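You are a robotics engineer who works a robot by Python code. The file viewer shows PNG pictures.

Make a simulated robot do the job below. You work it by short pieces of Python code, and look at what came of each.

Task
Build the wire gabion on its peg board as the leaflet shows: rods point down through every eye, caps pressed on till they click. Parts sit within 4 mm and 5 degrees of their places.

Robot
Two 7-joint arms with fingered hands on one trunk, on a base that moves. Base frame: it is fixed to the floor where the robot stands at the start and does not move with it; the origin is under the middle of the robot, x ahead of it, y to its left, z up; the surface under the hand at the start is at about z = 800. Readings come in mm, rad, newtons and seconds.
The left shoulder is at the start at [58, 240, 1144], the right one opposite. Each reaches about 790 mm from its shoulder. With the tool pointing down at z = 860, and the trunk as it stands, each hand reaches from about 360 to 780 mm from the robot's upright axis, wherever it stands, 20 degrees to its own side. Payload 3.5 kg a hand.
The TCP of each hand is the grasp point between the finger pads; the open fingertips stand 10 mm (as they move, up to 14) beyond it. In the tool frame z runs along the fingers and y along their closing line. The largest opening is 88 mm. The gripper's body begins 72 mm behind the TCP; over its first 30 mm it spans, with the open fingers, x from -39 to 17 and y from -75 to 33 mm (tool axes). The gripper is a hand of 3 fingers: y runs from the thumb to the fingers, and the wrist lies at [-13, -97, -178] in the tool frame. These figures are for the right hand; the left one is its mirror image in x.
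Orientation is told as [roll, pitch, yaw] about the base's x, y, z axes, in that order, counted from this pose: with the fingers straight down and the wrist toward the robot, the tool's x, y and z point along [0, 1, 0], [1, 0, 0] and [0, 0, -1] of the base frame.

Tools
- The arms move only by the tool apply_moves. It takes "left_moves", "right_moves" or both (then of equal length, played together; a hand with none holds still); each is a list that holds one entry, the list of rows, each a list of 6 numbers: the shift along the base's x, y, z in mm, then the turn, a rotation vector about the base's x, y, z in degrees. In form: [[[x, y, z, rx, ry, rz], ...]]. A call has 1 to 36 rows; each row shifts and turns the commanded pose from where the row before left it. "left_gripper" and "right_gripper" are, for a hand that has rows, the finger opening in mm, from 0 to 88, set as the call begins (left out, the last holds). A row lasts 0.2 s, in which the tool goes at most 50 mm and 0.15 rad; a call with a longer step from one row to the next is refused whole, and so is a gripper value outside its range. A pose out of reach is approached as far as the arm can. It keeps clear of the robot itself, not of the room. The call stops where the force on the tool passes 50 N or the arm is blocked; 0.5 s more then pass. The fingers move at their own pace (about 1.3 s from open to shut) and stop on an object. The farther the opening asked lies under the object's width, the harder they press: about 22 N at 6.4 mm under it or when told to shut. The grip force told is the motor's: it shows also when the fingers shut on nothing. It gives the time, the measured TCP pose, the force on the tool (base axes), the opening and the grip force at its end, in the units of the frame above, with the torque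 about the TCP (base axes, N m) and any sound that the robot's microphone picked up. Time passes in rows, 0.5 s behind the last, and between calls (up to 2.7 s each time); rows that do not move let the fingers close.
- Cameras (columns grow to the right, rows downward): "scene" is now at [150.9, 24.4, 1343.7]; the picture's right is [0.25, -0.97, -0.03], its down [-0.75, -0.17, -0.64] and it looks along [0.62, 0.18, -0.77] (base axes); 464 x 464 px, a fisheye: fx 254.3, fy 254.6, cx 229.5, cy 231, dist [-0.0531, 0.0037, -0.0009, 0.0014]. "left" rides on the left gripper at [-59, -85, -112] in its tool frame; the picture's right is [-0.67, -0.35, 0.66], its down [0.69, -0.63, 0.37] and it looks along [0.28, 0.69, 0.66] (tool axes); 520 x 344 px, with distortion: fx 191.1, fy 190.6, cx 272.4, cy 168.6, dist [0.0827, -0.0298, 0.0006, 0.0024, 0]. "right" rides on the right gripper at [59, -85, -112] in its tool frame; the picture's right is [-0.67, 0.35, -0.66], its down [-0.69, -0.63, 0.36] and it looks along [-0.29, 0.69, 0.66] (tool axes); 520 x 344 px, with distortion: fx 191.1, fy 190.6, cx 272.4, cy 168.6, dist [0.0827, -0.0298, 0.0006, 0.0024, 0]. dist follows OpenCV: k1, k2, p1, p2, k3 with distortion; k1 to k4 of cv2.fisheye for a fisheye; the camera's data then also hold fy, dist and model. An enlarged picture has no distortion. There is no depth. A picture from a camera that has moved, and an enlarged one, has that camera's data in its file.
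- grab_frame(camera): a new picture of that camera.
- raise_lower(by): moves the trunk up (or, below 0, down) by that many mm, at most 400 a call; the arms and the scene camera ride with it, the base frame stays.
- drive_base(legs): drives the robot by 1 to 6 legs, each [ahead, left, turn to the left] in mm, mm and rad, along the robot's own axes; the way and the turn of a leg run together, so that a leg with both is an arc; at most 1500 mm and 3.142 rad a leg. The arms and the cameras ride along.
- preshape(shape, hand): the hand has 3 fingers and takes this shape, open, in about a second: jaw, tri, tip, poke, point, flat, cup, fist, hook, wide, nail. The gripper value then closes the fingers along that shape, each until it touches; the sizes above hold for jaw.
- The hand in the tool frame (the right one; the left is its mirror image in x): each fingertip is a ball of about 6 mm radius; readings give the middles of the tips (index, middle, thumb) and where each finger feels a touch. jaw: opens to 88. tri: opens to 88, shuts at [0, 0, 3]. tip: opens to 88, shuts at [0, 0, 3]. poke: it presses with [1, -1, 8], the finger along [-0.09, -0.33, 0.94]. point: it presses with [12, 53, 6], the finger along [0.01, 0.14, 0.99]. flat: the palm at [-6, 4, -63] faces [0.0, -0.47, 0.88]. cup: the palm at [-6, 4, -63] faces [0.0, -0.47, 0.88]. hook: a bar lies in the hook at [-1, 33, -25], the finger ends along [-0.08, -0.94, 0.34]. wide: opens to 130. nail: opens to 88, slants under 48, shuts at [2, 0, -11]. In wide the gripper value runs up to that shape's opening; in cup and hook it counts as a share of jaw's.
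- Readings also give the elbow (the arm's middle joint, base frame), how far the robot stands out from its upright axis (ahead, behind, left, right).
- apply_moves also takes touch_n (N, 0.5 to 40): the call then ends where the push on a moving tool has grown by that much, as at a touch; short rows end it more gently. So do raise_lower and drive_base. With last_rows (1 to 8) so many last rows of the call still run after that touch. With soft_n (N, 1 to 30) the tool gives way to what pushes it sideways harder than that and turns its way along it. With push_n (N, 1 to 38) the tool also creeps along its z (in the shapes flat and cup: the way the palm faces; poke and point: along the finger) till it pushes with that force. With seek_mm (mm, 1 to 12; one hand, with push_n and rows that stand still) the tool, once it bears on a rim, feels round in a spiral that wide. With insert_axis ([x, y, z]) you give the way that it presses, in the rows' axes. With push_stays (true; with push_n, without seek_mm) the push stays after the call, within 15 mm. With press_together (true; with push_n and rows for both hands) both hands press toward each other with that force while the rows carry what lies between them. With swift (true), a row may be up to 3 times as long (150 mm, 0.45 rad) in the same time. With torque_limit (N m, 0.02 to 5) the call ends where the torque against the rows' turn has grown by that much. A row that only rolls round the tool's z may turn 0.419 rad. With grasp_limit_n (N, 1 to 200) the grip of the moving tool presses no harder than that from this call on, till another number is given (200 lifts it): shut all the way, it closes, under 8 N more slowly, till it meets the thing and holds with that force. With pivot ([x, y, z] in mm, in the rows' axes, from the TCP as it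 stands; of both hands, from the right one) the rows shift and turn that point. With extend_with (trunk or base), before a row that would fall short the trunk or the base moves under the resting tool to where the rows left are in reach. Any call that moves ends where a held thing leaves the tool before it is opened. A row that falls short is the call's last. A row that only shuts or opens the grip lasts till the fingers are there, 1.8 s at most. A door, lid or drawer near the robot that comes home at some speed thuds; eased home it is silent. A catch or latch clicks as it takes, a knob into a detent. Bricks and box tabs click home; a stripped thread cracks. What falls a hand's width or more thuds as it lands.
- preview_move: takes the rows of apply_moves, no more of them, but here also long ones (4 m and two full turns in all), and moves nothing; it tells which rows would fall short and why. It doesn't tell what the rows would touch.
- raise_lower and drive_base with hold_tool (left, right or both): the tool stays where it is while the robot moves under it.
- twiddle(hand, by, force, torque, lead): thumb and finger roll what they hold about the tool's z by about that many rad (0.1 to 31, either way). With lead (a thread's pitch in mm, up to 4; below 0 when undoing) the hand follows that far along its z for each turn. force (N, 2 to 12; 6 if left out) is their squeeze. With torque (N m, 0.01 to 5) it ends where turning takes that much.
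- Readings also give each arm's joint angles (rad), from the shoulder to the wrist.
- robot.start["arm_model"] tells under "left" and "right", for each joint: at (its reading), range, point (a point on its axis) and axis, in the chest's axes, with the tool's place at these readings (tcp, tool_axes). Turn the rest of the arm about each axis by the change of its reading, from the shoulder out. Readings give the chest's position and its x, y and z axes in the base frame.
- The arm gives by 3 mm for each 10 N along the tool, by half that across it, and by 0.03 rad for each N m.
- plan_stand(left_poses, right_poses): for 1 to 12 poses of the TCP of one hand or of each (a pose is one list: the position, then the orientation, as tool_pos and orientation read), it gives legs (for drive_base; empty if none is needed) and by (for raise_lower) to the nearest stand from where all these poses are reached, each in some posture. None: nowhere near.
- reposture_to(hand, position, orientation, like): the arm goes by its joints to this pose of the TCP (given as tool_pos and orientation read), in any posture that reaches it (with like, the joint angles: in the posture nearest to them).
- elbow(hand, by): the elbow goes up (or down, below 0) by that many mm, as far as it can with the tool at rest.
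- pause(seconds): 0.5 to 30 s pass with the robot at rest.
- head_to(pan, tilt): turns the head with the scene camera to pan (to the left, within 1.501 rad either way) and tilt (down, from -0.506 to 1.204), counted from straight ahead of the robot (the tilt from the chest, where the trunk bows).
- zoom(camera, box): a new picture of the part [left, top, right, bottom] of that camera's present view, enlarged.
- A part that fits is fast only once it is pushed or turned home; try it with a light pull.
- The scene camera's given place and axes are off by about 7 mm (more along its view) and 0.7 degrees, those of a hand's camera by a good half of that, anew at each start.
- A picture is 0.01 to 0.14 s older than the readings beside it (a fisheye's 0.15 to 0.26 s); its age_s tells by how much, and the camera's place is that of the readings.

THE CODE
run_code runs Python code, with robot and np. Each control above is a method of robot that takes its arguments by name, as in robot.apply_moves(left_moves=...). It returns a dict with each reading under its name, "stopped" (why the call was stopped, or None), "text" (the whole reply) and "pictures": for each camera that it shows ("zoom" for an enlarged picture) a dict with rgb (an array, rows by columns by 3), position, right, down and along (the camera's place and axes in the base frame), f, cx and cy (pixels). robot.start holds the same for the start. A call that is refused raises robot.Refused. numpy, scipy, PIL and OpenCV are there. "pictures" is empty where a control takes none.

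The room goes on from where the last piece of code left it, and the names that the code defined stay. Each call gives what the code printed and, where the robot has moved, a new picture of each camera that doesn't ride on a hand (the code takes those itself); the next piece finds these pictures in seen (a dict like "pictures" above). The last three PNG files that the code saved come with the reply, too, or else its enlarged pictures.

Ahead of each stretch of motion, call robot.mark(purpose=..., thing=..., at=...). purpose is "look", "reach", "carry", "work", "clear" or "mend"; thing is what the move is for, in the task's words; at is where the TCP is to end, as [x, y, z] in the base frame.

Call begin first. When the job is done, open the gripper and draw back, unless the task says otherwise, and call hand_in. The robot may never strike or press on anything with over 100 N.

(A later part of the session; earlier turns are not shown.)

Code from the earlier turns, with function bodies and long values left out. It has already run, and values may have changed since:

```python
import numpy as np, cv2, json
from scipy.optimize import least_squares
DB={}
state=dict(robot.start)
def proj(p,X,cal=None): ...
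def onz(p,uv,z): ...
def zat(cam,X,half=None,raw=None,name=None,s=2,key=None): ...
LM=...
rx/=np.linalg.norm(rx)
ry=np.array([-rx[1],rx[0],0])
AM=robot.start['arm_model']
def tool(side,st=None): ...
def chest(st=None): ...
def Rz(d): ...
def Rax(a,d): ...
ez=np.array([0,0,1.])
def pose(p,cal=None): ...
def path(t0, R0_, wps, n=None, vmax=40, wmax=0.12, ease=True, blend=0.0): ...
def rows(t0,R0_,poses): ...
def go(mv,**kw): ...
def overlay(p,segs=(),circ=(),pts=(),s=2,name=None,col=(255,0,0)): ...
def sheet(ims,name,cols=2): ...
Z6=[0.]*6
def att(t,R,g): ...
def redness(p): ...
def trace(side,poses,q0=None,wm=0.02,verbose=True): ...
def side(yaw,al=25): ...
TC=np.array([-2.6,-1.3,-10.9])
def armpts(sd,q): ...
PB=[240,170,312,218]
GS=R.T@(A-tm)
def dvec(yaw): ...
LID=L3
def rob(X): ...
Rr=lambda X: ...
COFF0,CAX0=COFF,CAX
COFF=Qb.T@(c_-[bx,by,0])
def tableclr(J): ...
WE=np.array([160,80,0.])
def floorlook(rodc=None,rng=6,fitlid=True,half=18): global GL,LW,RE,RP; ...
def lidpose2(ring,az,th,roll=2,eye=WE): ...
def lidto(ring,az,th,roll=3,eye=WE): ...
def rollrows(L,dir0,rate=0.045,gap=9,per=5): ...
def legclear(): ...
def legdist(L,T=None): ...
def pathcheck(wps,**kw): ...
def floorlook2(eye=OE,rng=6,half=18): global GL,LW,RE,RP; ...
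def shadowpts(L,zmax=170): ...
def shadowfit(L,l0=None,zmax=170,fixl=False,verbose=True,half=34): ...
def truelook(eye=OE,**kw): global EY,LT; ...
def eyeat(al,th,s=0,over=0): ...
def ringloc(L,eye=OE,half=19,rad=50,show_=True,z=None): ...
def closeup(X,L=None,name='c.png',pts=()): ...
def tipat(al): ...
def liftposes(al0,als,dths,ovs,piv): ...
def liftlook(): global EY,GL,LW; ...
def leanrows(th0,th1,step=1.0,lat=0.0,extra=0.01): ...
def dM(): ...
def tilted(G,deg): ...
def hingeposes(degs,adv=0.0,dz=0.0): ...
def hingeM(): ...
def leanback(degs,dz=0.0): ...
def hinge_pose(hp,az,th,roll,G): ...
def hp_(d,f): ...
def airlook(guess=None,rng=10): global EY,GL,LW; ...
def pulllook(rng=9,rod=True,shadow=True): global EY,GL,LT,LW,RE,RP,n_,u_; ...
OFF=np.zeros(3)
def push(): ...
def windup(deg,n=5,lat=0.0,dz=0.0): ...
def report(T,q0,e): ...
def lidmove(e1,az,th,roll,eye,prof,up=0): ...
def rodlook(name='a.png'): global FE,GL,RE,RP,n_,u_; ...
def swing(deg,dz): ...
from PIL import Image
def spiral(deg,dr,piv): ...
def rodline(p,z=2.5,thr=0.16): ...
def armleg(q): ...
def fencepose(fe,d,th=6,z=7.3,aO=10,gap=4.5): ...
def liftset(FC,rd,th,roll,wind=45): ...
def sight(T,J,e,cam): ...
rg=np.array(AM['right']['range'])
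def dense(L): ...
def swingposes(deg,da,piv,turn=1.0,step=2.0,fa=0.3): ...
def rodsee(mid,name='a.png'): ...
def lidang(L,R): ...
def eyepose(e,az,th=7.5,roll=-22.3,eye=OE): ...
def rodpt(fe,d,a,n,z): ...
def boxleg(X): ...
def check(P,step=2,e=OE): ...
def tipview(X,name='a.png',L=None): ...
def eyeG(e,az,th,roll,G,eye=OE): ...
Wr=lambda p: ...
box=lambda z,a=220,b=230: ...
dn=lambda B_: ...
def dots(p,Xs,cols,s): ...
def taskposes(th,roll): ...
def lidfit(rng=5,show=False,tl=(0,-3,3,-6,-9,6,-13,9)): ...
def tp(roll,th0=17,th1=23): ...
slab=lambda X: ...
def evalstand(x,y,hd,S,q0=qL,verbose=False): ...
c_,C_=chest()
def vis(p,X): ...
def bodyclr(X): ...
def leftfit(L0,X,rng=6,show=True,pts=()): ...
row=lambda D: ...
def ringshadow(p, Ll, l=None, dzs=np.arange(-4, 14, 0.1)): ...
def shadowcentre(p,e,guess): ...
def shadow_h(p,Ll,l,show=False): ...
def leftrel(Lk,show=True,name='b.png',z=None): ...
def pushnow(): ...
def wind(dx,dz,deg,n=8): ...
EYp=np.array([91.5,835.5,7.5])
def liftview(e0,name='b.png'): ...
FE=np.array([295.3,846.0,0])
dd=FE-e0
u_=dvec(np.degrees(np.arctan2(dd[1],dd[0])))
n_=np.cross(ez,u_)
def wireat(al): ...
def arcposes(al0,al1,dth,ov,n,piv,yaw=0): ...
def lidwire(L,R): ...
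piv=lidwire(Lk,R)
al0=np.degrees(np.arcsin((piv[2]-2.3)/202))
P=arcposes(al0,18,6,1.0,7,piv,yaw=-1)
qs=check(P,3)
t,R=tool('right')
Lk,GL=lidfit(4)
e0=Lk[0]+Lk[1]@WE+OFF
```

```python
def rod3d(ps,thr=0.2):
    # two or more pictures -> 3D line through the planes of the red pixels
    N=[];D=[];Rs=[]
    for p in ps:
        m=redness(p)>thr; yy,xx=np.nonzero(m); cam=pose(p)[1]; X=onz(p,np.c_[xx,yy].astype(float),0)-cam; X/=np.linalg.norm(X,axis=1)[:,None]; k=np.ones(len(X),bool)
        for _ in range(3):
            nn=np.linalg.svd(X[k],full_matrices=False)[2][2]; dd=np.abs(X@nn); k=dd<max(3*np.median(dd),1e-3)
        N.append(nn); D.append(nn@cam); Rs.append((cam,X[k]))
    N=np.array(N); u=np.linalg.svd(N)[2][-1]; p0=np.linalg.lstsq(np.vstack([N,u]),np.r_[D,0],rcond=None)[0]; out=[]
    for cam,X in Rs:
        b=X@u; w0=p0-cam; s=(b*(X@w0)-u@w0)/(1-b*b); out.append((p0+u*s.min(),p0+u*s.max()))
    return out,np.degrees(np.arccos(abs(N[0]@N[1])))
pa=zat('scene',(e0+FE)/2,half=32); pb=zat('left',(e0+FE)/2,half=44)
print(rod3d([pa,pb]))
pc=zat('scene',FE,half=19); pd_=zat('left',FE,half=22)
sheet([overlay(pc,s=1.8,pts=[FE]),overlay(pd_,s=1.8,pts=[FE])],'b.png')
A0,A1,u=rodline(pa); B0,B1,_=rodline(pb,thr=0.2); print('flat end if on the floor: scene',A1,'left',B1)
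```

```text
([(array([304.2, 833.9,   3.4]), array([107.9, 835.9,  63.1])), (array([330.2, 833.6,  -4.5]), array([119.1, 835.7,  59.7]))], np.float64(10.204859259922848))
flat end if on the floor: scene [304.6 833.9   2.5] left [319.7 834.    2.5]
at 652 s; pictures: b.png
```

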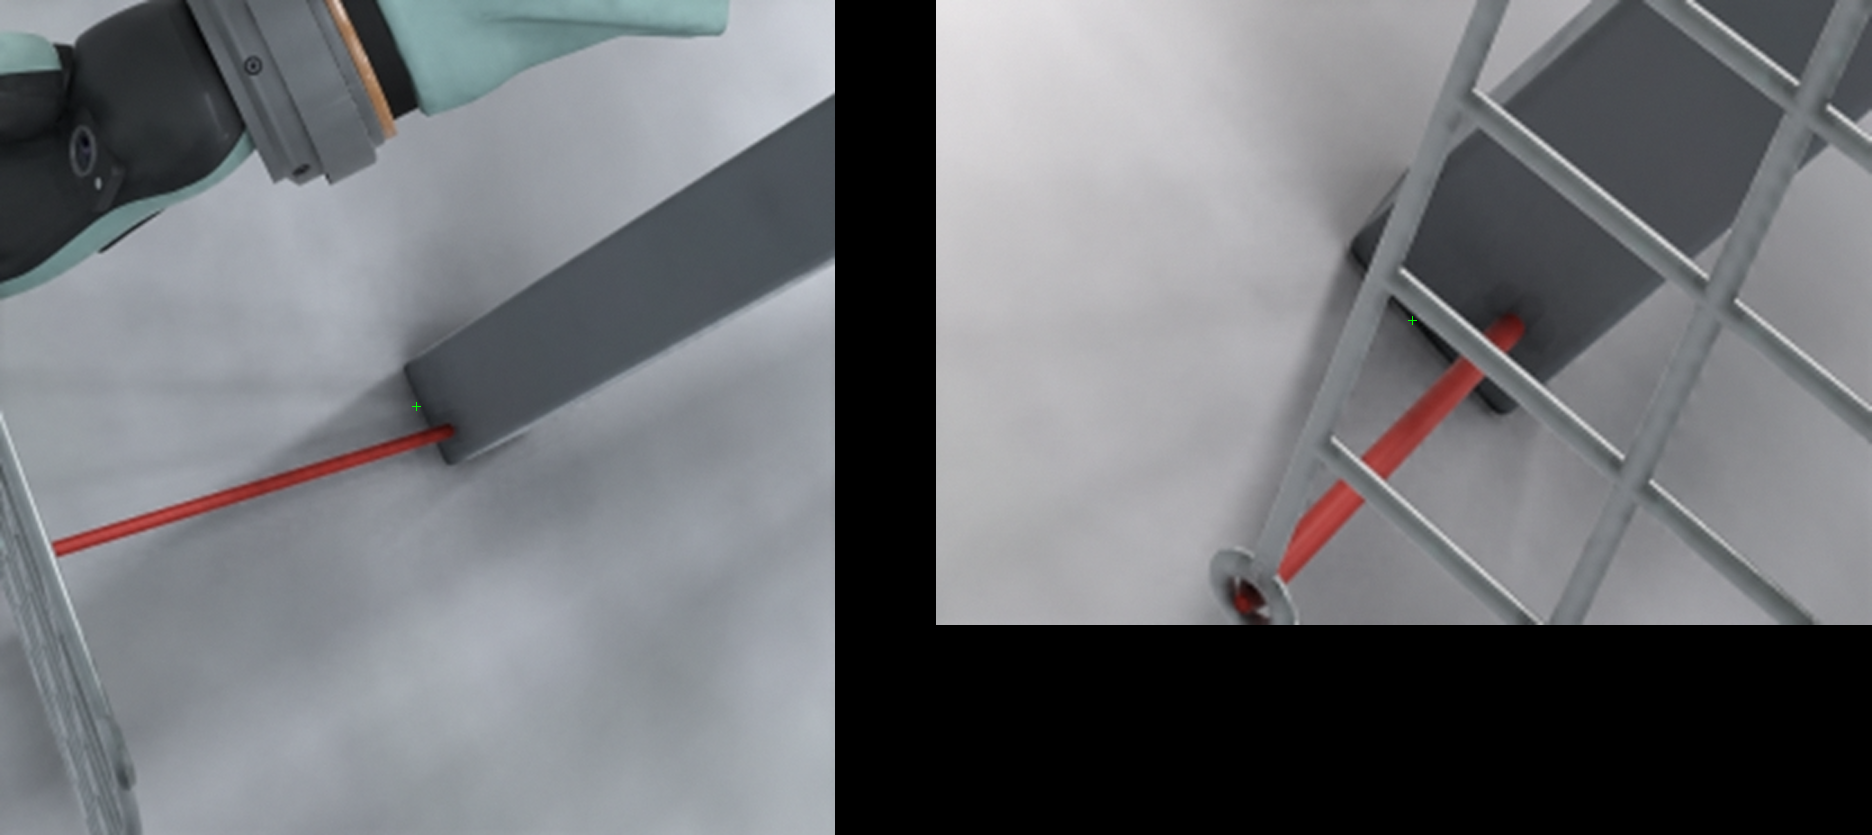

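```python
t,R=tool('right'); u_=dvec(-0.4); n_=np.cross(ez,u_)
W=[(t+[-3.5,0,-14],R),(t+[-3,0,-28],R),(t+[10,-0.3,-42],R),(t+[44,-0.6,-51],R)]
P=path(t,R,W,vmax=7,blend=0.5); qs=check(P,4)
assert qs[-1][3]>0.5
robot.mark(purpose='mend',thing='rod on the floor',at=[float(v) for v in P[-1][0]])
r=go({'right_moves':[rows(t,R,P[:8])+[Z6]*2]})
Lk,GL=lidfit(4); pushnow(); e0=Lk[0]+Lk[1]@WE+OFF; liftview(e0)
```

```text
0 OE [102.1 681.5 111. ] WE [109.5 835.6  68.7] lid-leg 188 wrist [163. 905. 423.] arm-leg 138 cam-leg 223 body 77 err 0.0 [0.89, 1.14, -2.02, 1.3, -1.85, -1.28, 0.62]
4 OE [101.8 681.4  84.5] WE [109.2 835.6  42.1] lid-leg 189 wrist [163. 905. 397.] arm-leg 138 cam-leg 223 body 75 err 0.0 [0.81, 1.06, -1.91, 1.14, -1.93, -1.29, 0.7]
8 OE [123.6 681.1  69.5] WE [131.  835.2  27.2] lid-leg 167 wrist [185. 905. 382.] arm-leg 117 cam-leg 204 body 92 err 0.0 [0.73, 1.0, -1.85, 0.97, -1.96, -1.38, 0.8]
12 OE [146.9 680.9  63.3] WE [154.3 835.   21. ] lid-leg 144 wrist [208. 905. 376.] arm-leg 96 cam-leg 185 body 111 err 0.0 [0.67, 0.96, -1.81, 0.84, -1.98, -1.47, 0.89]
stopped: None clock 654.1
right [-12.2, 907.7, 316.0] [-108.98, 64.46, -116.6] F [-0.3, 0.9, -0.4] M [0.29, 0.46, -0.03] w 9.6 g 21.7 q [0.815, 0.998, -2.016, 1.023, -1.813, -1.415, 0.749] elb [139.3, 907.3, 673.4]
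  > left_mean force: [0.25, -0.5, 0.53]
  > right_mean force: [-1.14, -0.25, 0.01]
  > right_touch: [[7.5, 20.2, -56.7], [-9.9, 23.1, -58.5], [2.2, -19.3, -37.2]]
  > right joints allow a turn about the tool's z of: [0.524, -1.745]
OE [118.8 681.5  71.5] WE [127.5 835.9  30.3] az,th,roll [181.7  17.7  15.7] grip rot [-16.5  -8.2  -7. ] score 0.26
force on the eye: push 0.75 side -0.02 up 0.01   (raw [-1.19, -0.47, -0.09] [0.0, 0.2, -0.02] )
at 654 s; pictures: scene, b.png
```

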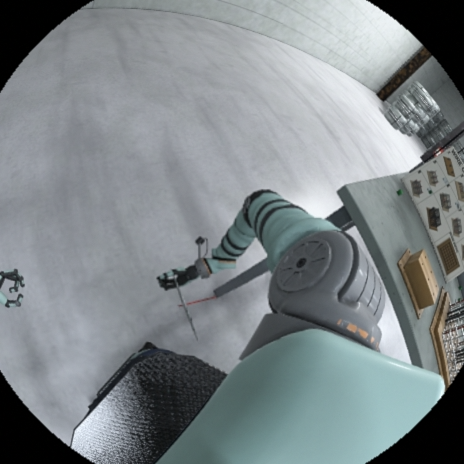

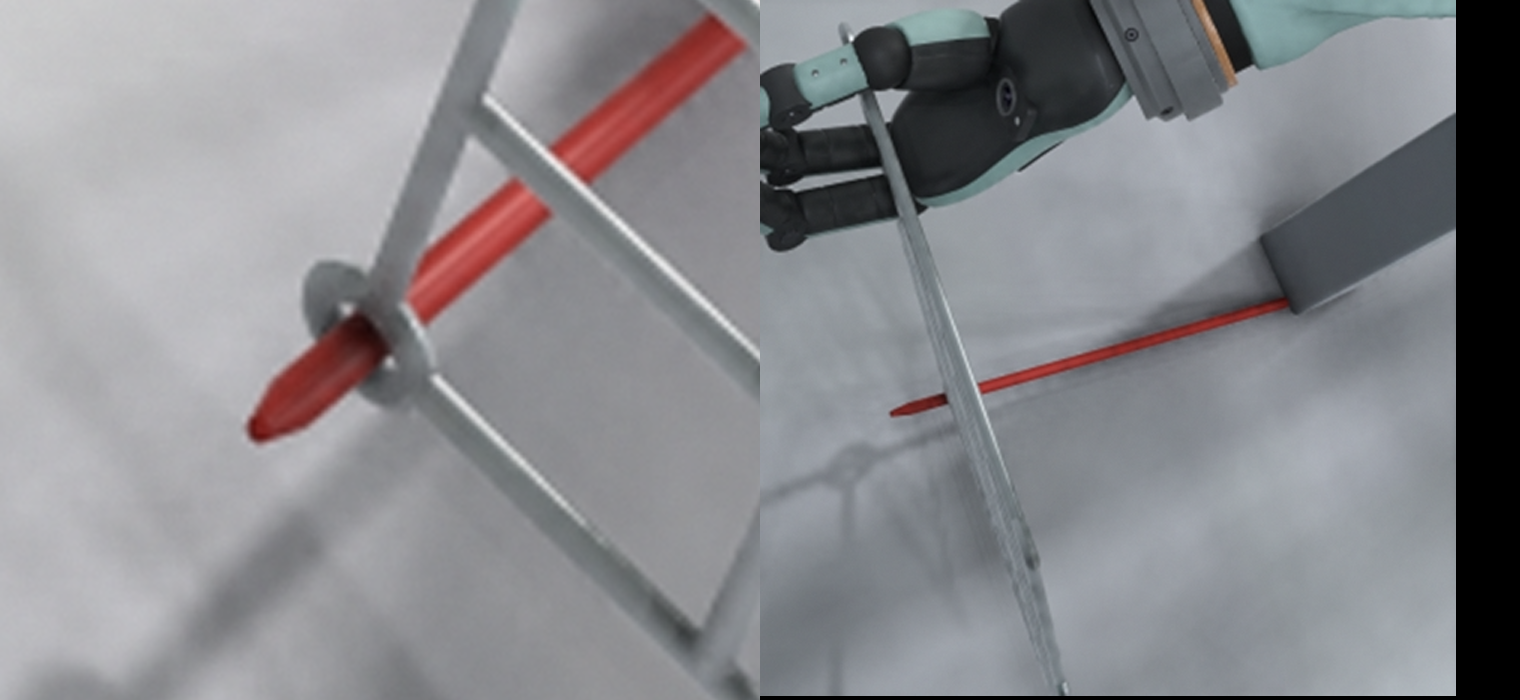

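```python
t,R=tool('right')
P=path(t,R,[(t+[10,-3,-7],R),(t+[31,-6,-12],R)],vmax=7,blend=0.5); qs=check(P,4)
r=go({'right_moves':[rows(t,R,P)+[Z6]*2]})
Lk,GL=lidfit(4); pushnow(); e0=Lk[0]+Lk[1]@WE+OFF; liftview(e0)
```

```text
0 OE [121.5 680.7  69.6] WE [130.2 835.   28.3] lid-leg 168 wrist [182. 904. 382.] arm-leg 120 cam-leg 206 body 88 err 0.0 [0.79, 0.98, -1.98, 0.98, -1.84, -1.41, 0.77]
4 OE [146.4 676.   60.3] WE [155.1 830.3  19. ] lid-leg 143 wrist [207. 899. 372.] arm-leg 95 cam-leg 183 body 106 err 0.0 [0.69, 0.94, -1.88, 0.83, -1.9, -1.49, 0.87]
5 OE [149.8 675.5  59.5] WE [158.5 829.9  18.3] lid-leg 140 wrist [210. 899. 372.] arm-leg 92 cam-leg 180 body 109 err 0.0 [0.68, 0.94, -1.86, 0.81, -1.92, -1.5, 0.88]
stopped: None clock 655.7
right [17.8, 901.7, 304.4] [-108.69, 64.52, -116.08] F [-1.1, -0.5, 0.0] M [0.3, 0.4, -0.02] w 9.6 g 21.5 q [0.724, 0.939, -1.986, 0.838, -1.803, -1.536, 0.85] elb [145.6, 886.1, 655.7]
  > left_mean force: [0.05, 0.27, -0.14]
  > right_mean force: [-0.65, -0.06, -0.24]
  > right_touch: [[7.6, 20.0, -56.9], [-10.2, 22.7, -58.5], [2.4, -19.4, -37.9]]
  > right joints allow a turn about the tool's z of: [0.349, -1.571]
OE [150.5 675.6  59.9] WE [162.1 830.   19.6] az,th,roll [180.8  18.8  15.4] grip rot [-17.   -6.9  -7.4] score 0.27
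force on the eye: push 0.40 side -0.03 up -0.25   (raw [-0.7, -0.28, -0.34] [0.01, 0.14, -0.01] )
at 656 s; pictures: scene, b.png
```

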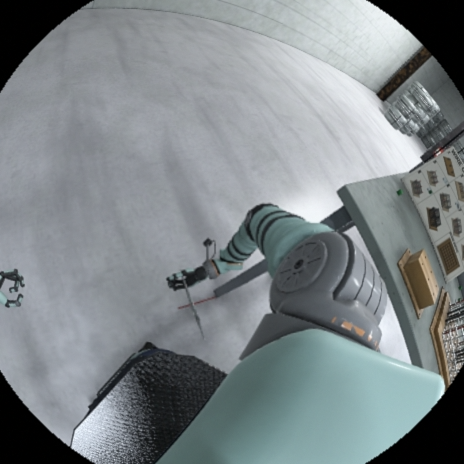

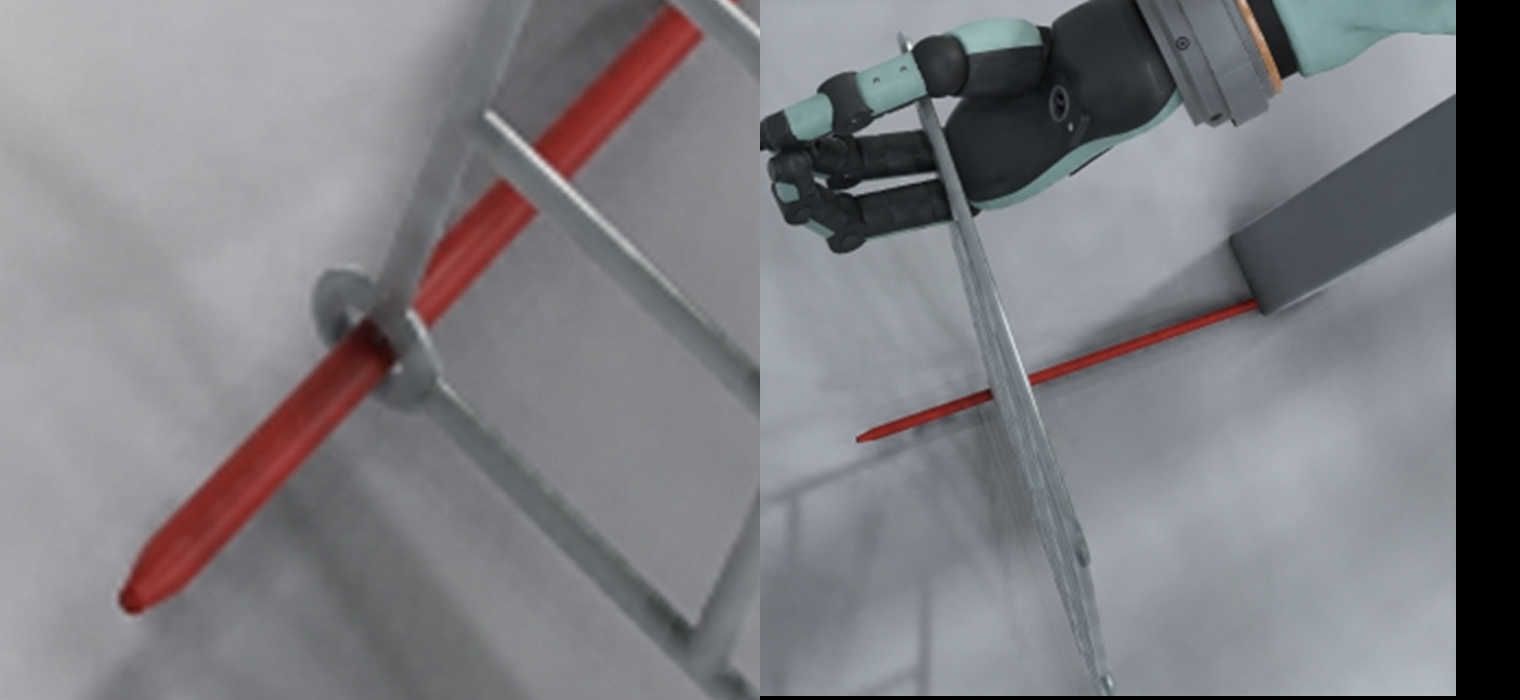

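```python
t,R=tool('right'); az0,th0,ro0=lidang(Lk,R)
W=[eyeG(e0+[1,0,25],az0,th0,ro0,GL,WE),eyeG(e0+[-4,3,60],az0,23,ro0,GL,WE),eyeG(e0+[-22,10,130],az0,30,13,GL,WE)]
P=path(t,R,W,vmax=11,wmax=0.04,blend=0.6); qs=check(P,4)
robot.mark(purpose='mend',thing='rod on the floor',at=[float(v) for v in P[-1][0]])
assert min(bodyclr(rob(dense(att(*T,GL)))) for T in P)>30
r=go({'right_moves':[rows(t,R,P)+[Z6]*2]})
Lk,GL=lidfit(4); e0=Lk[0]+Lk[1]@WE+OFF
pa=zat('scene',e0+[35,0,0],half=40); pb=zat('left',e0+[35,0,0],half=50); print(rod3d([pa,pb])); sheet([overlay(pb,s=1.5),overlay(pa,s=1.5)],'b.png')
```

```text
0 OE [150.7 675.6  64.9] WE [162.3 830.   24.6] lid-leg 136 wrist [209. 900. 377.] arm-leg 93 cam-leg 182 body 108 err 0.1 [0.73, 0.96, -1.96, 0.87, -1.84, -1.51, 0.84]
4 OE [146.9 677.4 104.8] WE [160.3 831.8  65.1] lid-leg 138 wrist [192. 901. 420.] arm-leg 110 cam-leg 196 body 103 err 0.1 [0.79, 1.15, -1.93, 1.22, -1.95, -1.27, 0.67]
8 OE [136.7 680.5 140.9] WE [151.8 835.6 104.7] lid-leg 145 wrist [156. 900. 462.] arm-leg 136 cam-leg 223 body 90 err 0.0 [0.85, 1.29, -1.89, 1.52, -2.01, -0.98, 0.49]
12 OE [125.6 683.5 176.2] WE [141.5 839.6 144.5] lid-leg 155 wrist [121. 896. 502.] arm-leg 133 cam-leg 252 body 62 err 0.0 [0.89, 1.4, -1.83, 1.77, -2.0, -0.72, 0.29]
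13 OE [124.2 683.9 180.7] WE [140.1 840.  149.6] lid-leg 156 wrist [116. 895. 507.] arm-leg 132 cam-leg 255 body 58 err 0.0 [0.89, 1.41, -1.82, 1.8, -2.0, -0.68, 0.27]
stopped: None clock 659.0
right [-56.4, 898.3, 404.0] [-80.73, 69.39, -89.21] F [-0.2, 0.2, -2.9] M [0.29, 0.34, 0.0] w 8.3 g 21.9 q [1.124, 1.375, -2.145, 1.806, -1.778, -0.822, 0.185] elb [161.4, 969.1, 784.9]
  > left_mean force: [-0.01, -0.11, 0.17]
  > right_mean force: [0.09, -0.04, -2.97]
  > right_touch: [[7.6, 19.6, -58.2], [-9.6, 22.9, -58.0], [1.9, -19.4, -37.7]]
  > right joints allow a turn about the tool's z of: [1.745, -4.712]
OE [126.  679.6 184.9] WE [153.4 834.9 157.8] az,th,roll [176.5  33.5  11.7] grip rot [-18.8  -2.4  -8. ] score 0.27
([(array([ 93.9, 839.2, 136.8]), array([292.6, 828.9, 164.4])), (array([102. , 838.8, 137.9]), array([304.5, 828.3, 166. ]))], np.float64(5.4816770077085915))
at 659 s; pictures: scene, b.png
```

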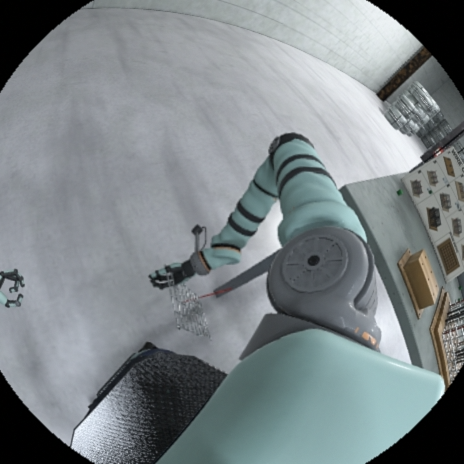

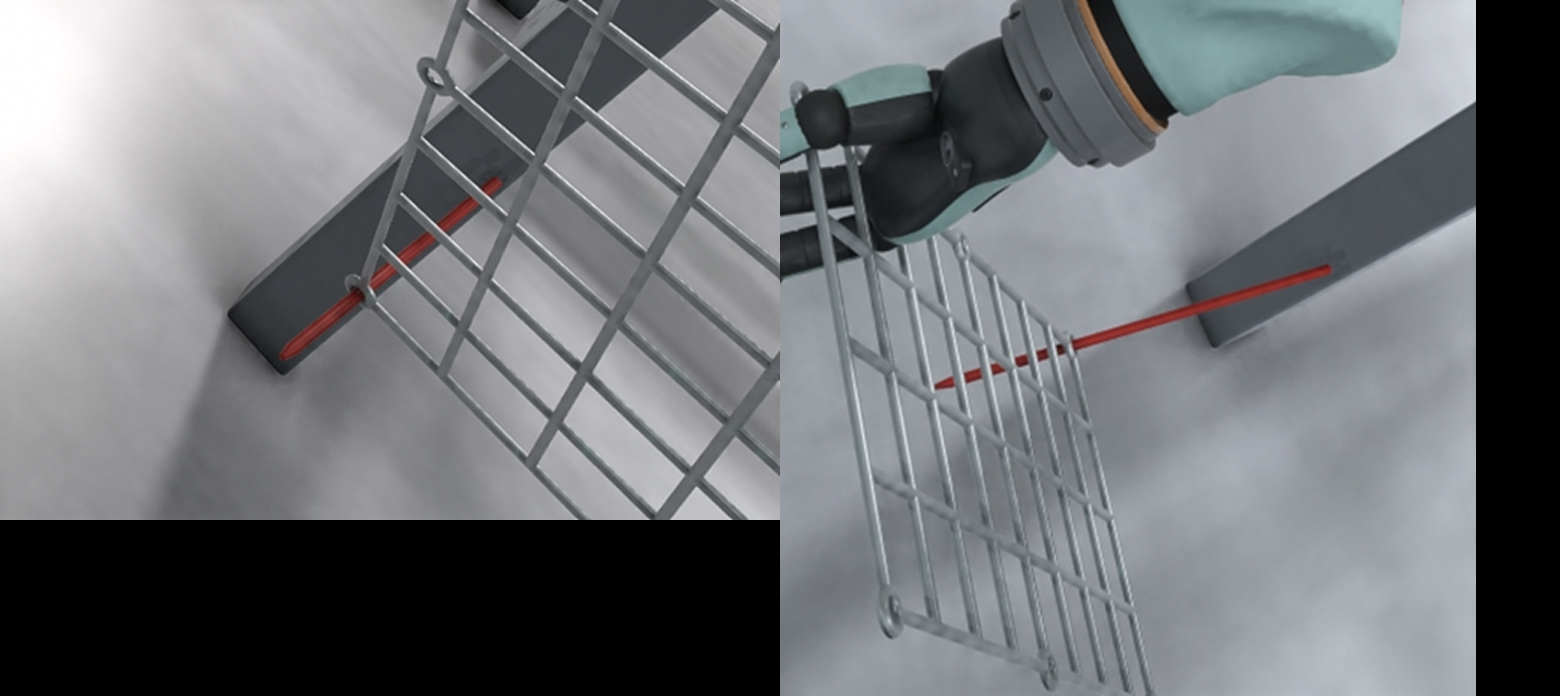

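```python
def rodends(p,thr=0.2):
    m=redness(p)>thr; yy,xx=np.nonzero(m); U=np.c_[xx,yy].astype(float); c=U.mean(0); v=np.linalg.svd(U-c,full_matrices=False)[2][0]
    for _ in range(3):
        dd=np.abs((U-c)@[-v[1],v[0]]); k=dd<max(5,np.percentile(dd,80)); c=U[k].mean(0); v=np.linalg.svd(U[k]-c,full_matrices=False)[2][0]
    s=(U[k]-c)@v; return c+v*s.min(),c+v*s.max()
def rodinring(ps,e,dguess,s0=62):
    obs=[rodends(p) for p in ps]
    def res(x):
        dv=dguess+x[0]*np.cross(ez,dguess)+x[1]*ez; dv/=np.linalg.norm(dv); tip=e-dv*x[2]; fl=tip+200*dv; o=[]
        for i,(p,(a,b)) in enumerate(zip(ps,obs)):
            off=x[3+2*i:5+2*i]; pt,pf=proj(p,tip)[0]+off,proj(p,fl)[0]+off
            if np.linalg.norm(pt-a)>np.linalg.norm(pt-b): a,b=b,a
            o+=[pt-a,pf-b,off*0.25]
        return np.concatenate(o)
    s=least_squares(res,np.r_[0,0,s0,np.zeros(2*len(ps))]); x=s.x; dv=dguess+x[0]*np.cross(ez,dguess)+x[1]*ez; dv/=np.linalg.norm(dv)
    print('rod az %.1f elev %.1f through %.1f'%(np.degrees(np.arctan2(dv[1],dv[0])),np.degrees(np.arcsin(dv[2])),x[2]),'res',s.fun.round(1)); return e-dv*x[2],dv
tip,dv=rodinring([pa,pb],e0,dvec(-3)); print(tip,tip+200*dv,'angle to ring normal %.1f'%np.degrees(np.arccos(abs(dv@Lk[1][:,2]))))
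cand=[k for k,p_ in DB.items() if p_.get('model')=='fisheye' and p_['position'][2]>1250]; print(cand[-8:])
print({k:np.round(v).tolist() for k,v in LM.items()}); print('rack',rx,ry,LID)
```

```text
rod az -3.0 elev 7.8 through 65.4 res [-1.2  0.2  1.1 -0.2  0.1  0.   0.5 -0.2 -0.3  0.2 -0.8  0.1]
[ 88.7 838.3 149. ] [286.6 828.  176. ] angle to ring normal 25.8
['s0']
{'hFL': [454.0, 425.0, 820.0], 'hFM': [468.0, 266.0, 820.0], 'hFR': [482.0, 107.0, 820.0], 'hBL': [613.0, 440.0, 820.0], 'hBM': [627.0, 280.0, 820.0], 'hBR': [642.0, 121.0, 820.0], 'sFL': [407.0, 474.0, 806.0], 'sFR': [445.0, 52.0, 806.0], 'sBL': [650.0, 496.0, 806.0], 'sBR': [687.0, 73.0, 806.0], 'rFL': [410.0, -3.0, 806.0], 'rFR': [442.0, -355.0, 806.0], 'rBL': [751.0, 28.0, 806.0], 'c1': [883.0, 344.0, 808.0], 'c2': [911.0, 223.0, 808.0], 'c3': [820.0, 228.0, 808.0], 'c4': [781.0, 157.0, 808.0], 'c5': [979.0, 365.0, 808.0], 'pL1': [512.0, 437.0, 914.0], 'pL2': [514.0, 423.0, 914.0], 'pL3': [551.0, 440.0, 914.0], 'pL4': [553.0, 426.0, 914.0], 'pM1': [527.0, 278.0, 914.0], 'pM2': [527.0, 264.0, 914.0], 'pM3': [565.0, 281.0, 914.0], 'pM4': [566.0, 267.0, 914.0], 'pR1': [541.0, 119.0, 914.0], 'pR2': [542.0, 105.0, 914.0], 'pR3': [580.0, 123.0, 914.0], 'pR4': [581.0, 109.0, 914.0], 'rBR': [764.0, -304.0, 825.0], 'bFL': [333.0, 683.0, 806.0], 'bFR': [345.0, 550.0, 806.0], 'bBR': [438.0, 558.0, 806.0], 'bBL': [417.0, 677.0, 825.0], 'c6': [592.0, 851.0, 808.0]}
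rack [1.  0.1 0. ] [-0.1  1.   0. ] (array([ 610.6, -313.4,  892.7]), array([[ 1. , -0. ,  0.1],
       [ 0.1,  0. , -1. ],
       [ 0. ,  1. ,  0. ]]))
at 659 s; pictures: none, as the robot has not moved
```

```python
p0=DB['s0']; G_=np.array([[x,y,800] for x in range(300,1001,100) for y in range(-600,901,100)],float)
im=overlay(p0,s=3.2)
for X in G_:
    q=proj(p0,X)[0]; xy=(int((q[0]+.5)*3.2),int((q[1]+.5)*3.2)); cv2.circle(im,xy,3,(255,255,0),-1)
    if X[0] in(300,700) : cv2.putText(im,'%d,%d'%(X[0],X[1]),xy,cv2.FONT_HERSHEY_SIMPLEX,0.4,(255,0,0),1)
Image.fromarray(im[100:1200]).save('b.png'); print(TC,GS,PB)
```

```text
[ -2.6  -1.3 -10.9] [-12.4   0.4 -12.4] [240, 170, 312, 218]
at 659 s; pictures: b.png
```

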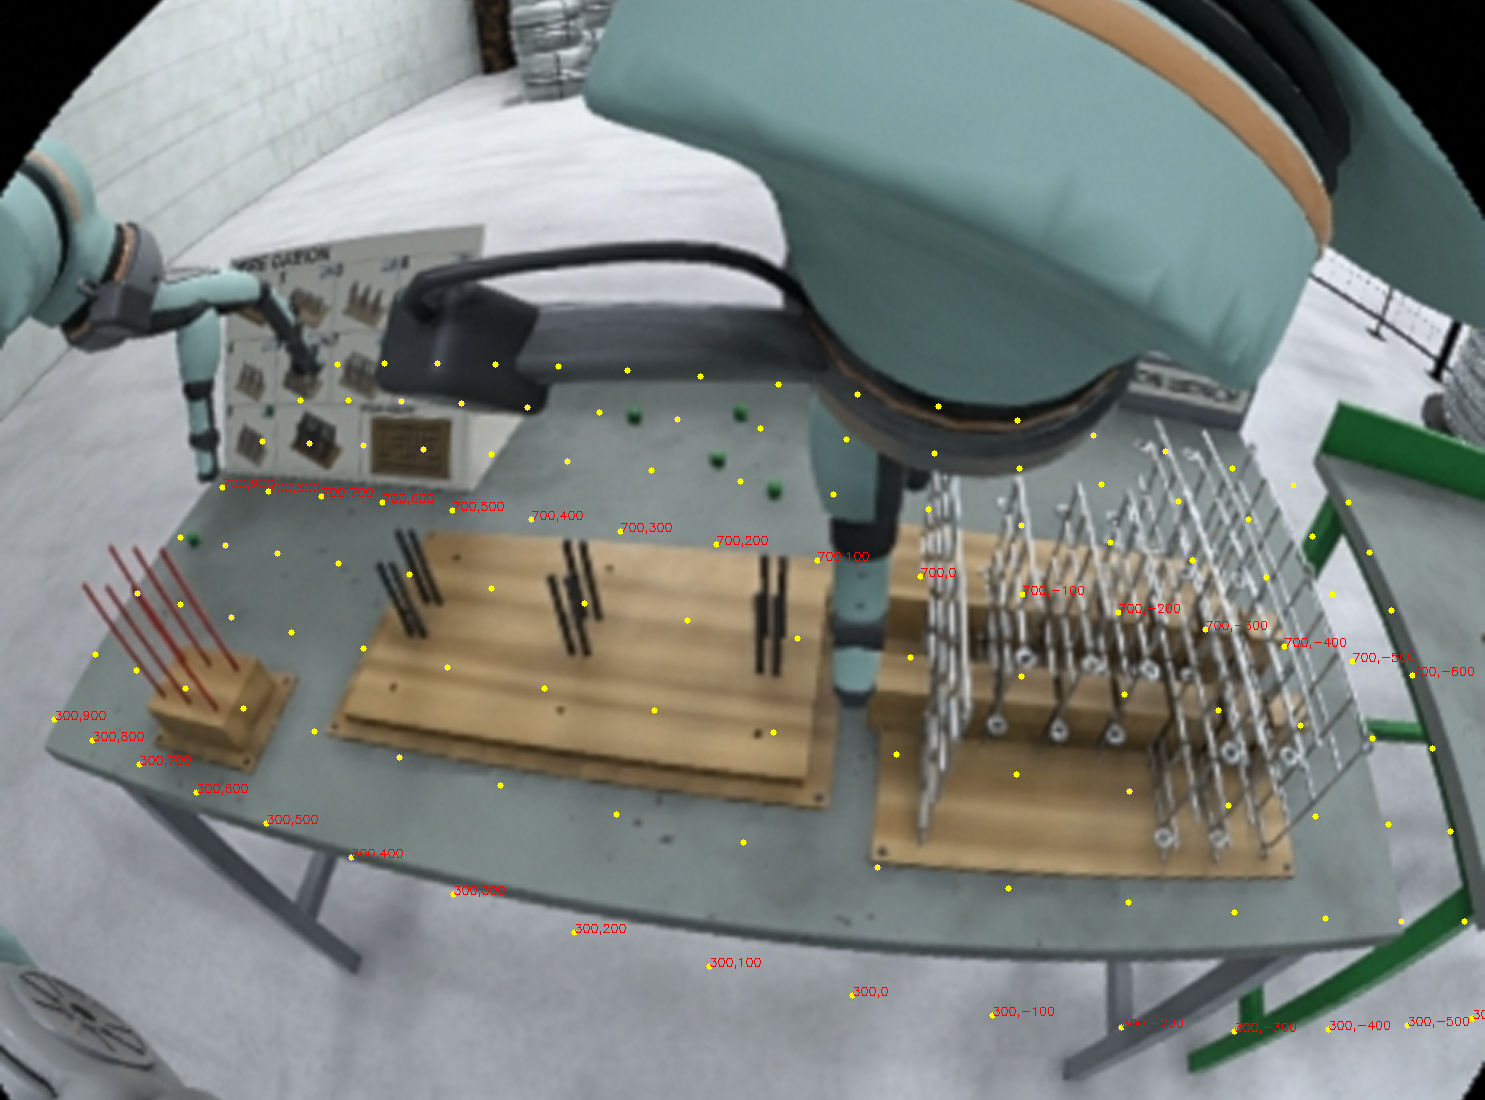

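```python
print(COFF,COFF0,CAX0.round(3).tolist())
def setstand0(x,y,hd,dz=0):
    global c_,C_
    Q=Rz(hd); c_=np.array([x,y,dz])+Q@COFF0; C_=Q@CAX0
def Rtop(tipdir): x=dvec(tipdir); return np.c_[x,np.cross(-ez,x),-ez]
def erect(FEt,tipdir,angs,below=11):
    x=dvec(tipdir); tipP=FEt+199*x; R0=Rtop(tipdir); t0=FEt+below*x-R0@np.array([-2.0,0,-9.5]); ax=np.cross(ez,x)
    return [(tipP+Rax(ax,a)@(t0-tipP),Rax(ax,a)@R0) for a in angs]
FEt=np.array([540,570,802.5]); rgl=np.array(AM['left']['range'])
qA=np.array([1.64,2.57,-1.38,2.32,-0.11,1.40,2.28]); qA2=np.array(state['left_joint angles'])
for st in((100,600,5),(60,520,5),(60,450,15),(90,400,25)):
  for td in(70,50):
    setstand0(*st); PE=erect(FEt,td,np.arange(75,-1,-15)); Q=trace('left',[PE[0]]*3+PE,q0=qA2,verbose=False)[3:]
    print(st,td)
    for q,T in list(zip(Q,PE))[::2]+[(Q[-1],PE[-1])]:
        J,tt,_=armpts('left',q); print('   L',q.round(2).tolist(),'m %.2f'%np.minimum(q-rgl[:,0],rgl[:,1]-q).min(),'el',J[3].round(0),'wr',J[5].round(0),'err %.1f'%np.linalg.norm(tt-T[0]))
    T=eyeG(FEt+135*dvec(td)+[0,0,5],td,18,12,GL,WE); q=trace('right',[T]*4,q0=np.array([1.6,1.2,-2.0,1.6,-1.8,-1.0,0.3]),verbose=False)[-1]; J,tt,_=armpts('right',q)
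    print('   R',q.round(2).tolist(),'m %.2f'%np.minimum(q-rg[:,0],rg[:,1]-q).min(),'el',J[3].round(0),'wr',J[5].round(0),'tcp',T[0].round(0),'err %.1f'%np.linalg.norm(tt-T[0]))
c_,C_=chest()
```

```text
[129.9   1.1 882.9] [  15.3   -0.4 1156.3] [[0.991, 0.0, 0.134], [0.0, 1.0, -0.002], [-0.134, 0.002, 0.991]]
(100, 600, 5) 70
   L [1.39, 1.1, -1.65, 1.67, 0.3, 0.61, 2.15] m 0.84 el [ 362. 1058. 1154.] wr [ 557.  901. 1014.] err 0.0
   L [1.65, 0.93, -1.84, 1.91, 0.45, -0.12, 2.22] m 0.60 el [ 405. 1004. 1196.] wr [ 516.  787. 1044.] err 0.0
   L [1.75, 0.55, -1.95, 1.87, 0.73, -0.78, 2.23] m 0.61 el [ 450.  897. 1189.] wr [ 475.  674. 1010.] err 0.0
   L [1.73, 0.35, -2.0, 1.75, 0.88, -1.04, 2.2] m 0.57 el [ 457.  842. 1162.] wr [458. 627. 971.] err 0.0
   R [2.13, 0.45, -2.11, 1.32, -1.94, -0.42, 1.55] m 0.46 el [ 471.  420. 1288.] wr [ 623.  625. 1156.] tcp [ 681.  812. 1102.] err 0.0
(100, 600, 5) 50
   L [1.5, 0.73, -1.73, 1.03, -0.12, 1.29, 2.2] m 0.80 el [ 426.  966. 1137.] wr [ 669.  875. 1014.] err 0.0
   L [1.72, 0.78, -1.91, 1.55, -0.1, 0.48, 2.35] m 0.65 el [ 429.  961. 1199.] wr [ 592.  782. 1044.] err 0.0
   L [1.94, 0.46, -2.22, 1.74, 0.21, -0.24, 2.39] m 0.35 el [ 450.  858. 1234.] wr [ 514.  690. 1010.] err 0.0
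   L [1.94, 0.26, -2.29, 1.71, 0.46, -0.55, 2.29] m 0.28 el [ 452.  801. 1214.] wr [482. 652. 971.] err 0.0
   R [1.81, 0.62, -1.62, 1.35, -1.94, 0.2, 0.96] m 0.92 el [ 493.  353. 1219.] wr [ 636.  594. 1156.] tcp [ 755.  749. 1102.] err 0.0
(60, 520, 5) 70
   L [1.41, 1.11, -1.7, 1.37, 0.11, 0.97, 2.18] m 0.82 el [ 321.  979. 1157.] wr [ 557.  901. 1014.] err 0.0
   L [1.69, 1.04, -1.94, 1.74, 0.15, 0.21, 2.32] m 0.62 el [ 346.  948. 1210.] wr [ 516.  787. 1044.] err 0.0
   L [1.84, 0.69, -2.16, 1.83, 0.5, -0.47, 2.28] m 0.40 el [ 398.  850. 1223.] wr [ 475.  674. 1010.] err 0.0
   L [1.8, 0.5, -2.19, 1.76, 0.69, -0.77, 2.21] m 0.38 el [ 413.  801. 1195.] wr [458. 627. 971.] err 0.0
   R [1.71, 0.12, -1.2, 0.65, -1.04, 0.67, -0.65] m 0.52 el [ 433.  409. 1157.] wr [ 623.  625. 1156.] tcp [ 681.  812. 1102.] err 0.0
(60, 520, 5) 50
   L [1.44, 0.54, -1.72, 0.35, -0.4, 1.9, 2.02] m 0.32 el [ 397.  839. 1099.] wr [ 669.  875. 1014.] err 0.1
   L [1.6, 0.87, -1.8, 1.35, -0.34, 0.79, 2.31] m 0.70 el [ 373.  913. 1177.] wr [ 592.  782. 1044.] err 0.0
   L [1.87, 0.65, -2.23, 1.66, -0.15, -0.03, 2.46] m 0.33 el [ 400.  839. 1227.] wr [ 514.  690. 1010.] err 0.0
   L [1.91, 0.44, -2.37, 1.68, 0.16, -0.39, 2.36] m 0.19 el [ 412.  780. 1219.] wr [482. 652. 971.] err 0.0
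   R [1.76, 0.23, -1.44, 0.74, -1.22, 0.37, -0.02] m 0.64 el [ 444.  382. 1176.] wr [ 636.  594. 1156.] tcp [ 755.  749. 1102.] err 0.0
(60, 450, 15) 70
   L [1.45, 0.83, -1.71, 0.94, -0.11, 1.33, 2.19] m 0.81 el [ 296.  894. 1134.] wr [ 557.  901. 1014.] err 0.0
   L [1.67, 0.9, -1.9, 1.49, -0.11, 0.51, 2.36] m 0.64 el [ 297.  894. 1195.] wr [ 516.  787. 1044.] err 0.0
   L [1.91, 0.58, -2.26, 1.68, 0.2, -0.2, 2.41] m 0.30 el [ 348.  803. 1233.] wr [ 475.  674. 1010.] err 0.0
   L [1.91, 0.38, -2.34, 1.65, 0.47, -0.5, 2.29] m 0.23 el [ 366.  750. 1214.] wr [458. 627. 971.] err 0.0
   R [1.71, 0.17, -1.24, 0.63, -1.08, 0.58, -0.5] m 0.57 el [ 455.  392. 1160.] wr [ 623.  625. 1156.] tcp [ 681.  812. 1102.] err 0.0
(60, 450, 15) 50
   L [1.47, 0.42, -1.67, 0.2, -0.47, 1.86, 2.06] m 0.16 el [ 351.  786. 1097.] wr [ 617.  872. 1030.] err 11.2
   L [1.57, 0.67, -1.71, 1.0, -0.53, 1.14, 2.17] m 0.83 el [ 333.  846. 1150.] wr [ 592.  782. 1044.] err 0.1
   L [1.78, 0.62, -2.09, 1.49, -0.51, 0.24, 2.5] m 0.48 el [ 344.  823. 1199.] wr [ 514.  690. 1010.] err 0.0
   L [1.89, 0.41, -2.36, 1.55, -0.19, -0.18, 2.46] m 0.20 el [ 365.  760. 1210.] wr [483. 652. 971.] err 0.0
   R [1.82, 0.31, -1.63, 0.76, -1.33, 0.26, 0.36] m 0.71 el [ 469.  363. 1194.] wr [ 636.  594. 1156.] tcp [ 755.  749. 1102.] err 0.0
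(90, 400, 25) 70
   L [1.47, 0.55, -1.71, 0.52, -0.31, 1.69, 2.12] m 0.49 el [ 300.  816. 1108.] wr [ 557.  901. 1014.] err 0.0
   L [1.65, 0.78, -1.83, 1.34, -0.28, 0.71, 2.35] m 0.65 el [ 273.  856. 1180.] wr [ 516.  787. 1044.] err 0.0
   L [1.91, 0.52, -2.24, 1.61, -0.03, -0.06, 2.47] m 0.32 el [ 322.  782. 1228.] wr [ 475.  674. 1010.] err 0.0
   L [1.94, 0.3, -2.37, 1.61, 0.27, -0.38, 2.37] m 0.19 el [ 347.  725. 1217.] wr [458. 627. 971.] err 0.0
   R [1.75, 0.41, -1.49, 0.96, -1.25, 0.31, 0.09] m 0.81 el [ 525.  357. 1188.] wr [ 623.  625. 1156.] tcp [ 681.  812. 1102.] err 0.0
(90, 400, 25) 50
   L [1.51, 0.33, -1.66, 0.2, -0.5, 1.81, 2.08] m 0.16 el [ 331.  757. 1102.] wr [ 590.  866. 1039.] err 17.0
   L [1.58, 0.48, -1.7, 0.78, -0.63, 1.38, 2.04] m 0.75 el [ 320.  792. 1137.] wr [ 592.  782. 1044.] err 0.1
   L [1.71, 0.57, -1.96, 1.41, -0.69, 0.41, 2.44] m 0.57 el [ 313.  807. 1178.] wr [ 514.  690. 1010.] err 0.0
   L [1.86, 0.38, -2.29, 1.5, -0.42, -0.06, 2.48] m 0.27 el [ 340.  752. 1200.] wr [483. 652. 971.] err 0.0
   R [1.77, 0.52, -1.57, 1.07, -2.3, 0.39, 1.26] m 0.56 el [ 537.  328. 1201.] wr [ 636.  594. 1156.] tcp [ 755.  749. 1102.] err 0.0
at 659 s; pictures: none, as the robot has not moved
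```

```python
RODL=(Lk[1].T@(tip-OFF-Lk[0]),Lk[1].T@dv)   # rod in the lid's frame
def rodw(T,G=None):
    L=att(*T,G or GL); a=L[0]+L[1]@RODL[0]+OFF; return a,a+200*L[1]@RODL[1]
t,R=tool('right'); tl,Rl=tool('left')
W=[eyeG(e0+[-25,30,25],176,31,11,GL,WE),eyeG([95,985,330],176,27,8,GL,WE)]
P=path(t,R,W,n=12,vmax=25,wmax=0.05,blend=0.8); qs=check(P,3)
for T,q in list(zip(P,qs))[::3]+[(P[-1],qs[-1])]:
    J=armpts('right',q)[0]; print(rodw(T)[1].round(0),'elbow',J[3].round(0),'table',tableclr(J),'tcp robot',rob(T[0]).round(0))
hd=np.degrees(state['robot x, y, heading'][2]); TL=(Wr([470,300,760]),side(hd-112,25))
PL=path(tl,Rl,[TL],n=12,vmax=45); print(robot.preview_move(left_moves=[rows(tl,Rl,PL)],right_moves=[rows(t,R,P)])['text']); print(trace('left',PL,verbose=False)[-1].round(2).tolist())
```

```text
0 OE [120.3 686.6 190.5] WE [147.6 842.  163.6] lid-leg 149 wrist [115. 902. 516.] arm-leg 163 cam-leg 259 body 52 err 0.1 [1.11, 1.4, -2.09, 1.82, -1.83, -0.79, 0.22]
3 OE [ 97.6 727.6 230.7] WE [123.3 883.5 205.4] lid-leg 174 wrist [106. 937. 559.] arm-leg 148 cam-leg 286 body 74 err 0.1 [1.17, 1.56, -2.0, 1.92, -2.03, -0.72, 0.39]
6 OE [ 88.2 767.5 278.2] WE [112.1 924.1 255.1] lid-leg 194 wrist [102. 972. 610.] arm-leg 131 cam-leg 309 body 103 err 0.0 [1.26, 1.72, -1.95, 2.0, -2.26, -0.67, 0.63]
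9 OE [ 78.7 807.6 325.9] WE [100.7 964.7 305. ] lid-leg 210 wrist [  99. 1006.  661.] arm-leg 111 cam-leg 334 body 133 err 0.0 [1.35, 1.86, -1.87, 2.03, -2.5, -0.68, 0.95]
11 OE [ 73.9 827.6 349.8] WE [ 95. 985. 330.] lid-leg 218 wrist [  97. 1023.  686.] arm-leg 101 cam-leg 348 body 149 err 0.0 [1.36, 1.92, -1.79, 2.04, -2.6, -0.71, 1.12]
[281. 835. 180.] elbow [169. 966. 791.] table 120 tcp robot [ 361. -279.  412.]
[257. 876. 216.] elbow [185. 962. 834.] table 110 tcp robot [ 399. -285.  464.]
[246. 918. 263.] elbow [199. 951. 880.] table 109 tcp robot [ 432. -297.  519.]
[235. 960. 310.] elbow [211. 934. 915.] table 114 tcp robot [ 465. -309.  574.]
[230. 981. 333.] elbow [215. 925. 929.] table 119 tcp robot [ 481. -315.  601.]
every row is in reach
left fingertips at the last pose, as now bent (base frame): [[-625.0, 725.0, 767.0], [-654.0, 705.0, 771.0], [-623.0, 698.0, 767.0]]
right fingertips at the last pose, as now bent (base frame): [[-89.0, 1031.0, 594.0], [-88.0, 1016.0, 600.0], [-88.0, 1027.0, 603.0]]
[1.51, 2.11, -1.49, 2.01, -0.12, 1.1, 2.1]
at 659 s; pictures: scene
```

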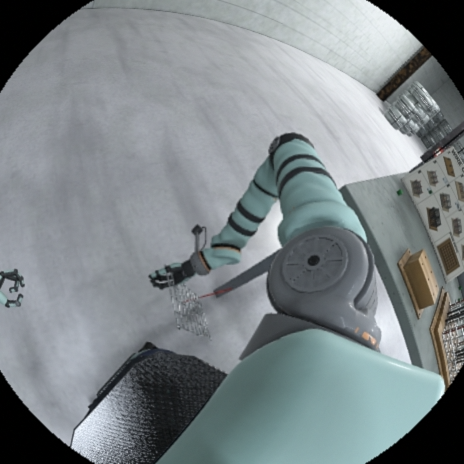

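```python
W=[eyeG(e0+[-28,35,15],175,31,11,GL,WE),eyeG([40,975,235],170,29,9,GL,WE),eyeG([-60,1035,320],168,27,8,GL,WE)]
P=path(t,R,W,n=14,vmax=25,wmax=0.05,blend=0.8); qs=check(P,3); tc=[]
for T,q in list(zip(P,qs))[::3]+[(P[-1],qs[-1])]:
    J=armpts('right',q)[0]; tc.append(tableclr(J)); print(rodw(T)[1].round(0),'elbow',J[3].round(0),'table',tableclr(J),'tcp robot',rob(T[0]).round(0))
PL=path(tl,Rl,[TL],n=14,vmax=45); mv={'left_moves':[rows(tl,Rl,PL)+[Z6]],'right_moves':[rows(t,R,P)+[Z6]]}; tx=robot.preview_move(**mv)['text']; print(tx)
if min(tc)>118 and 'every row' in tx and min(bodyclr(rob(dense(att(*T,GL)))) for T in P)>30:
    robot.mark(purpose='mend',thing='rod',at=[float(v) for v in P[-1][0]]); r=go(mv)
    Lk,GL=lidfit(4); e0=Lk[0]+Lk[1]@WE+OFF; pa=zat('scene',e0+[35,0,0],half=44); Image.fromarray(overlay(pa,s=1.6,pts=rodw(tool('right')))).save('b.png')
```

```text
0 OE [117.6 689.5 188.8] WE [145.6 844.7 162. ] lid-leg 150 wrist [114. 905. 514.] arm-leg 164 cam-leg 261 body 53 err 0.1 [1.11, 1.4, -2.09, 1.81, -1.83, -0.79, 0.23]
3 OE [ 67.6 746.5 216.2] WE [ 99.9 901.2 191.4] lid-leg 200 wrist [ 84. 955. 545.] arm-leg 164 cam-leg 312 body 87 err 0.1 [1.19, 1.49, -1.97, 1.85, -1.97, -0.69, 0.4]
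6 OE [ 17.8 802.1 246.4] WE [ 55.4 956.  223.8] lid-leg 258 wrist [  47. 1004.  579.] arm-leg 174 cam-leg 370 body 93 err 0.1 [1.32, 1.53, -1.9, 1.86, -2.06, -0.58, 0.57]
9 OE [-36.5 843.2 286.6] WE [  4.1 996.5 265.5] lid-leg 319 wrist [   3. 1039.  621.] arm-leg 188 cam-leg 427 body 119 err 0.1 [1.48, 1.55, -1.88, 1.88, -2.15, -0.46, 0.71]
12 OE [-93.4 876.5 332.2] WE [ -50.8 1029.5  312.2] lid-leg 382 wrist [ -45. 1068.  668.] arm-leg 211 cam-leg 483 body 139 err 0.1 [1.7, 1.53, -1.92, 1.89, -2.22, -0.35, 0.87]
13 OE [-102.8  882.1  339.8] WE [ -60. 1035.  320.] lid-leg 392 wrist [ -53. 1073.  676.] arm-leg 216 cam-leg 492 body 143 err 0.1 [1.75, 1.52, -1.94, 1.89, -2.23, -0.34, 0.9]
[279. 837. 179.] elbow [168. 966. 789.] table 121 tcp robot [ 365. -279.  411.]
[234. 888. 202.] elbow [172. 971. 819.] table 123 tcp robot [ 432. -279.  450.]
[189. 938. 232.] elbow [165. 979. 840.] table 137 tcp robot [ 500. -274.  486.]
[137. 976. 272.] elbow [154. 988. 860.] table 156 tcp robot [ 558. -255.  532.]
[  82. 1007.  316.] elbow [135. 999. 882.] table 183 tcp robot [ 611. -228.  583.]
[  73. 1012.  323.] elbow [ 130. 1002.  886.] table 188 tcp robot [ 619. -224.  591.]
every row is in reach
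left fingertips at the last pose, as now bent (base frame): [[-626.0, 725.0, 767.0], [-655.0, 705.0, 772.0], [-624.0, 698.0, 768.0]]
right fingertips at the last pose, as now bent (base frame): [[-236.0, 1106.0, 584.0], [-237.0, 1091.0, 590.0], [-235.0, 1102.0, 593.0]]
stopped: None clock 663.3
left [-617.3, 714.1, 761.2] [-65.03, 0.0, 97.75] F [-0.1, -0.4, -0.5] M [0.0, -0.02, -0.03] w 13.9 g 0.1 q [1.518, 2.122, -1.487, 2.025, -0.127, 1.096, 2.115] elb [-671.1, 365.3, 977.2]
right [-234.0, 1101.0, 589.8] [-99.06, 72.02, -113.22] F [-0.3, 0.3, -3.8] M [0.32, 0.31, 0.02] w 7.9 g 22.6 q [1.894, 1.497, -2.136, 1.89, -2.068, -0.394, 0.801] elb [119.8, 1002.5, 902.0]
  > right_touch: [[8.8, 19.4, -58.4], [-10.3, 22.4, -58.3], [1.4, -19.2, -39.4]]
  > left joints allow a turn about the tool's z of: [2.269, -0.524]
  > right joints allow a turn about the tool's z of: [1.571, 0.0]
OE [-98.4 878.7 343.4] WE [ -53.  1030.8  323.4] az,th,roll [167.4  28.8   8.2] grip rot [-19.7  -1.5  -8. ] score 0.27
at 663 s; pictures: scene, b.png
```

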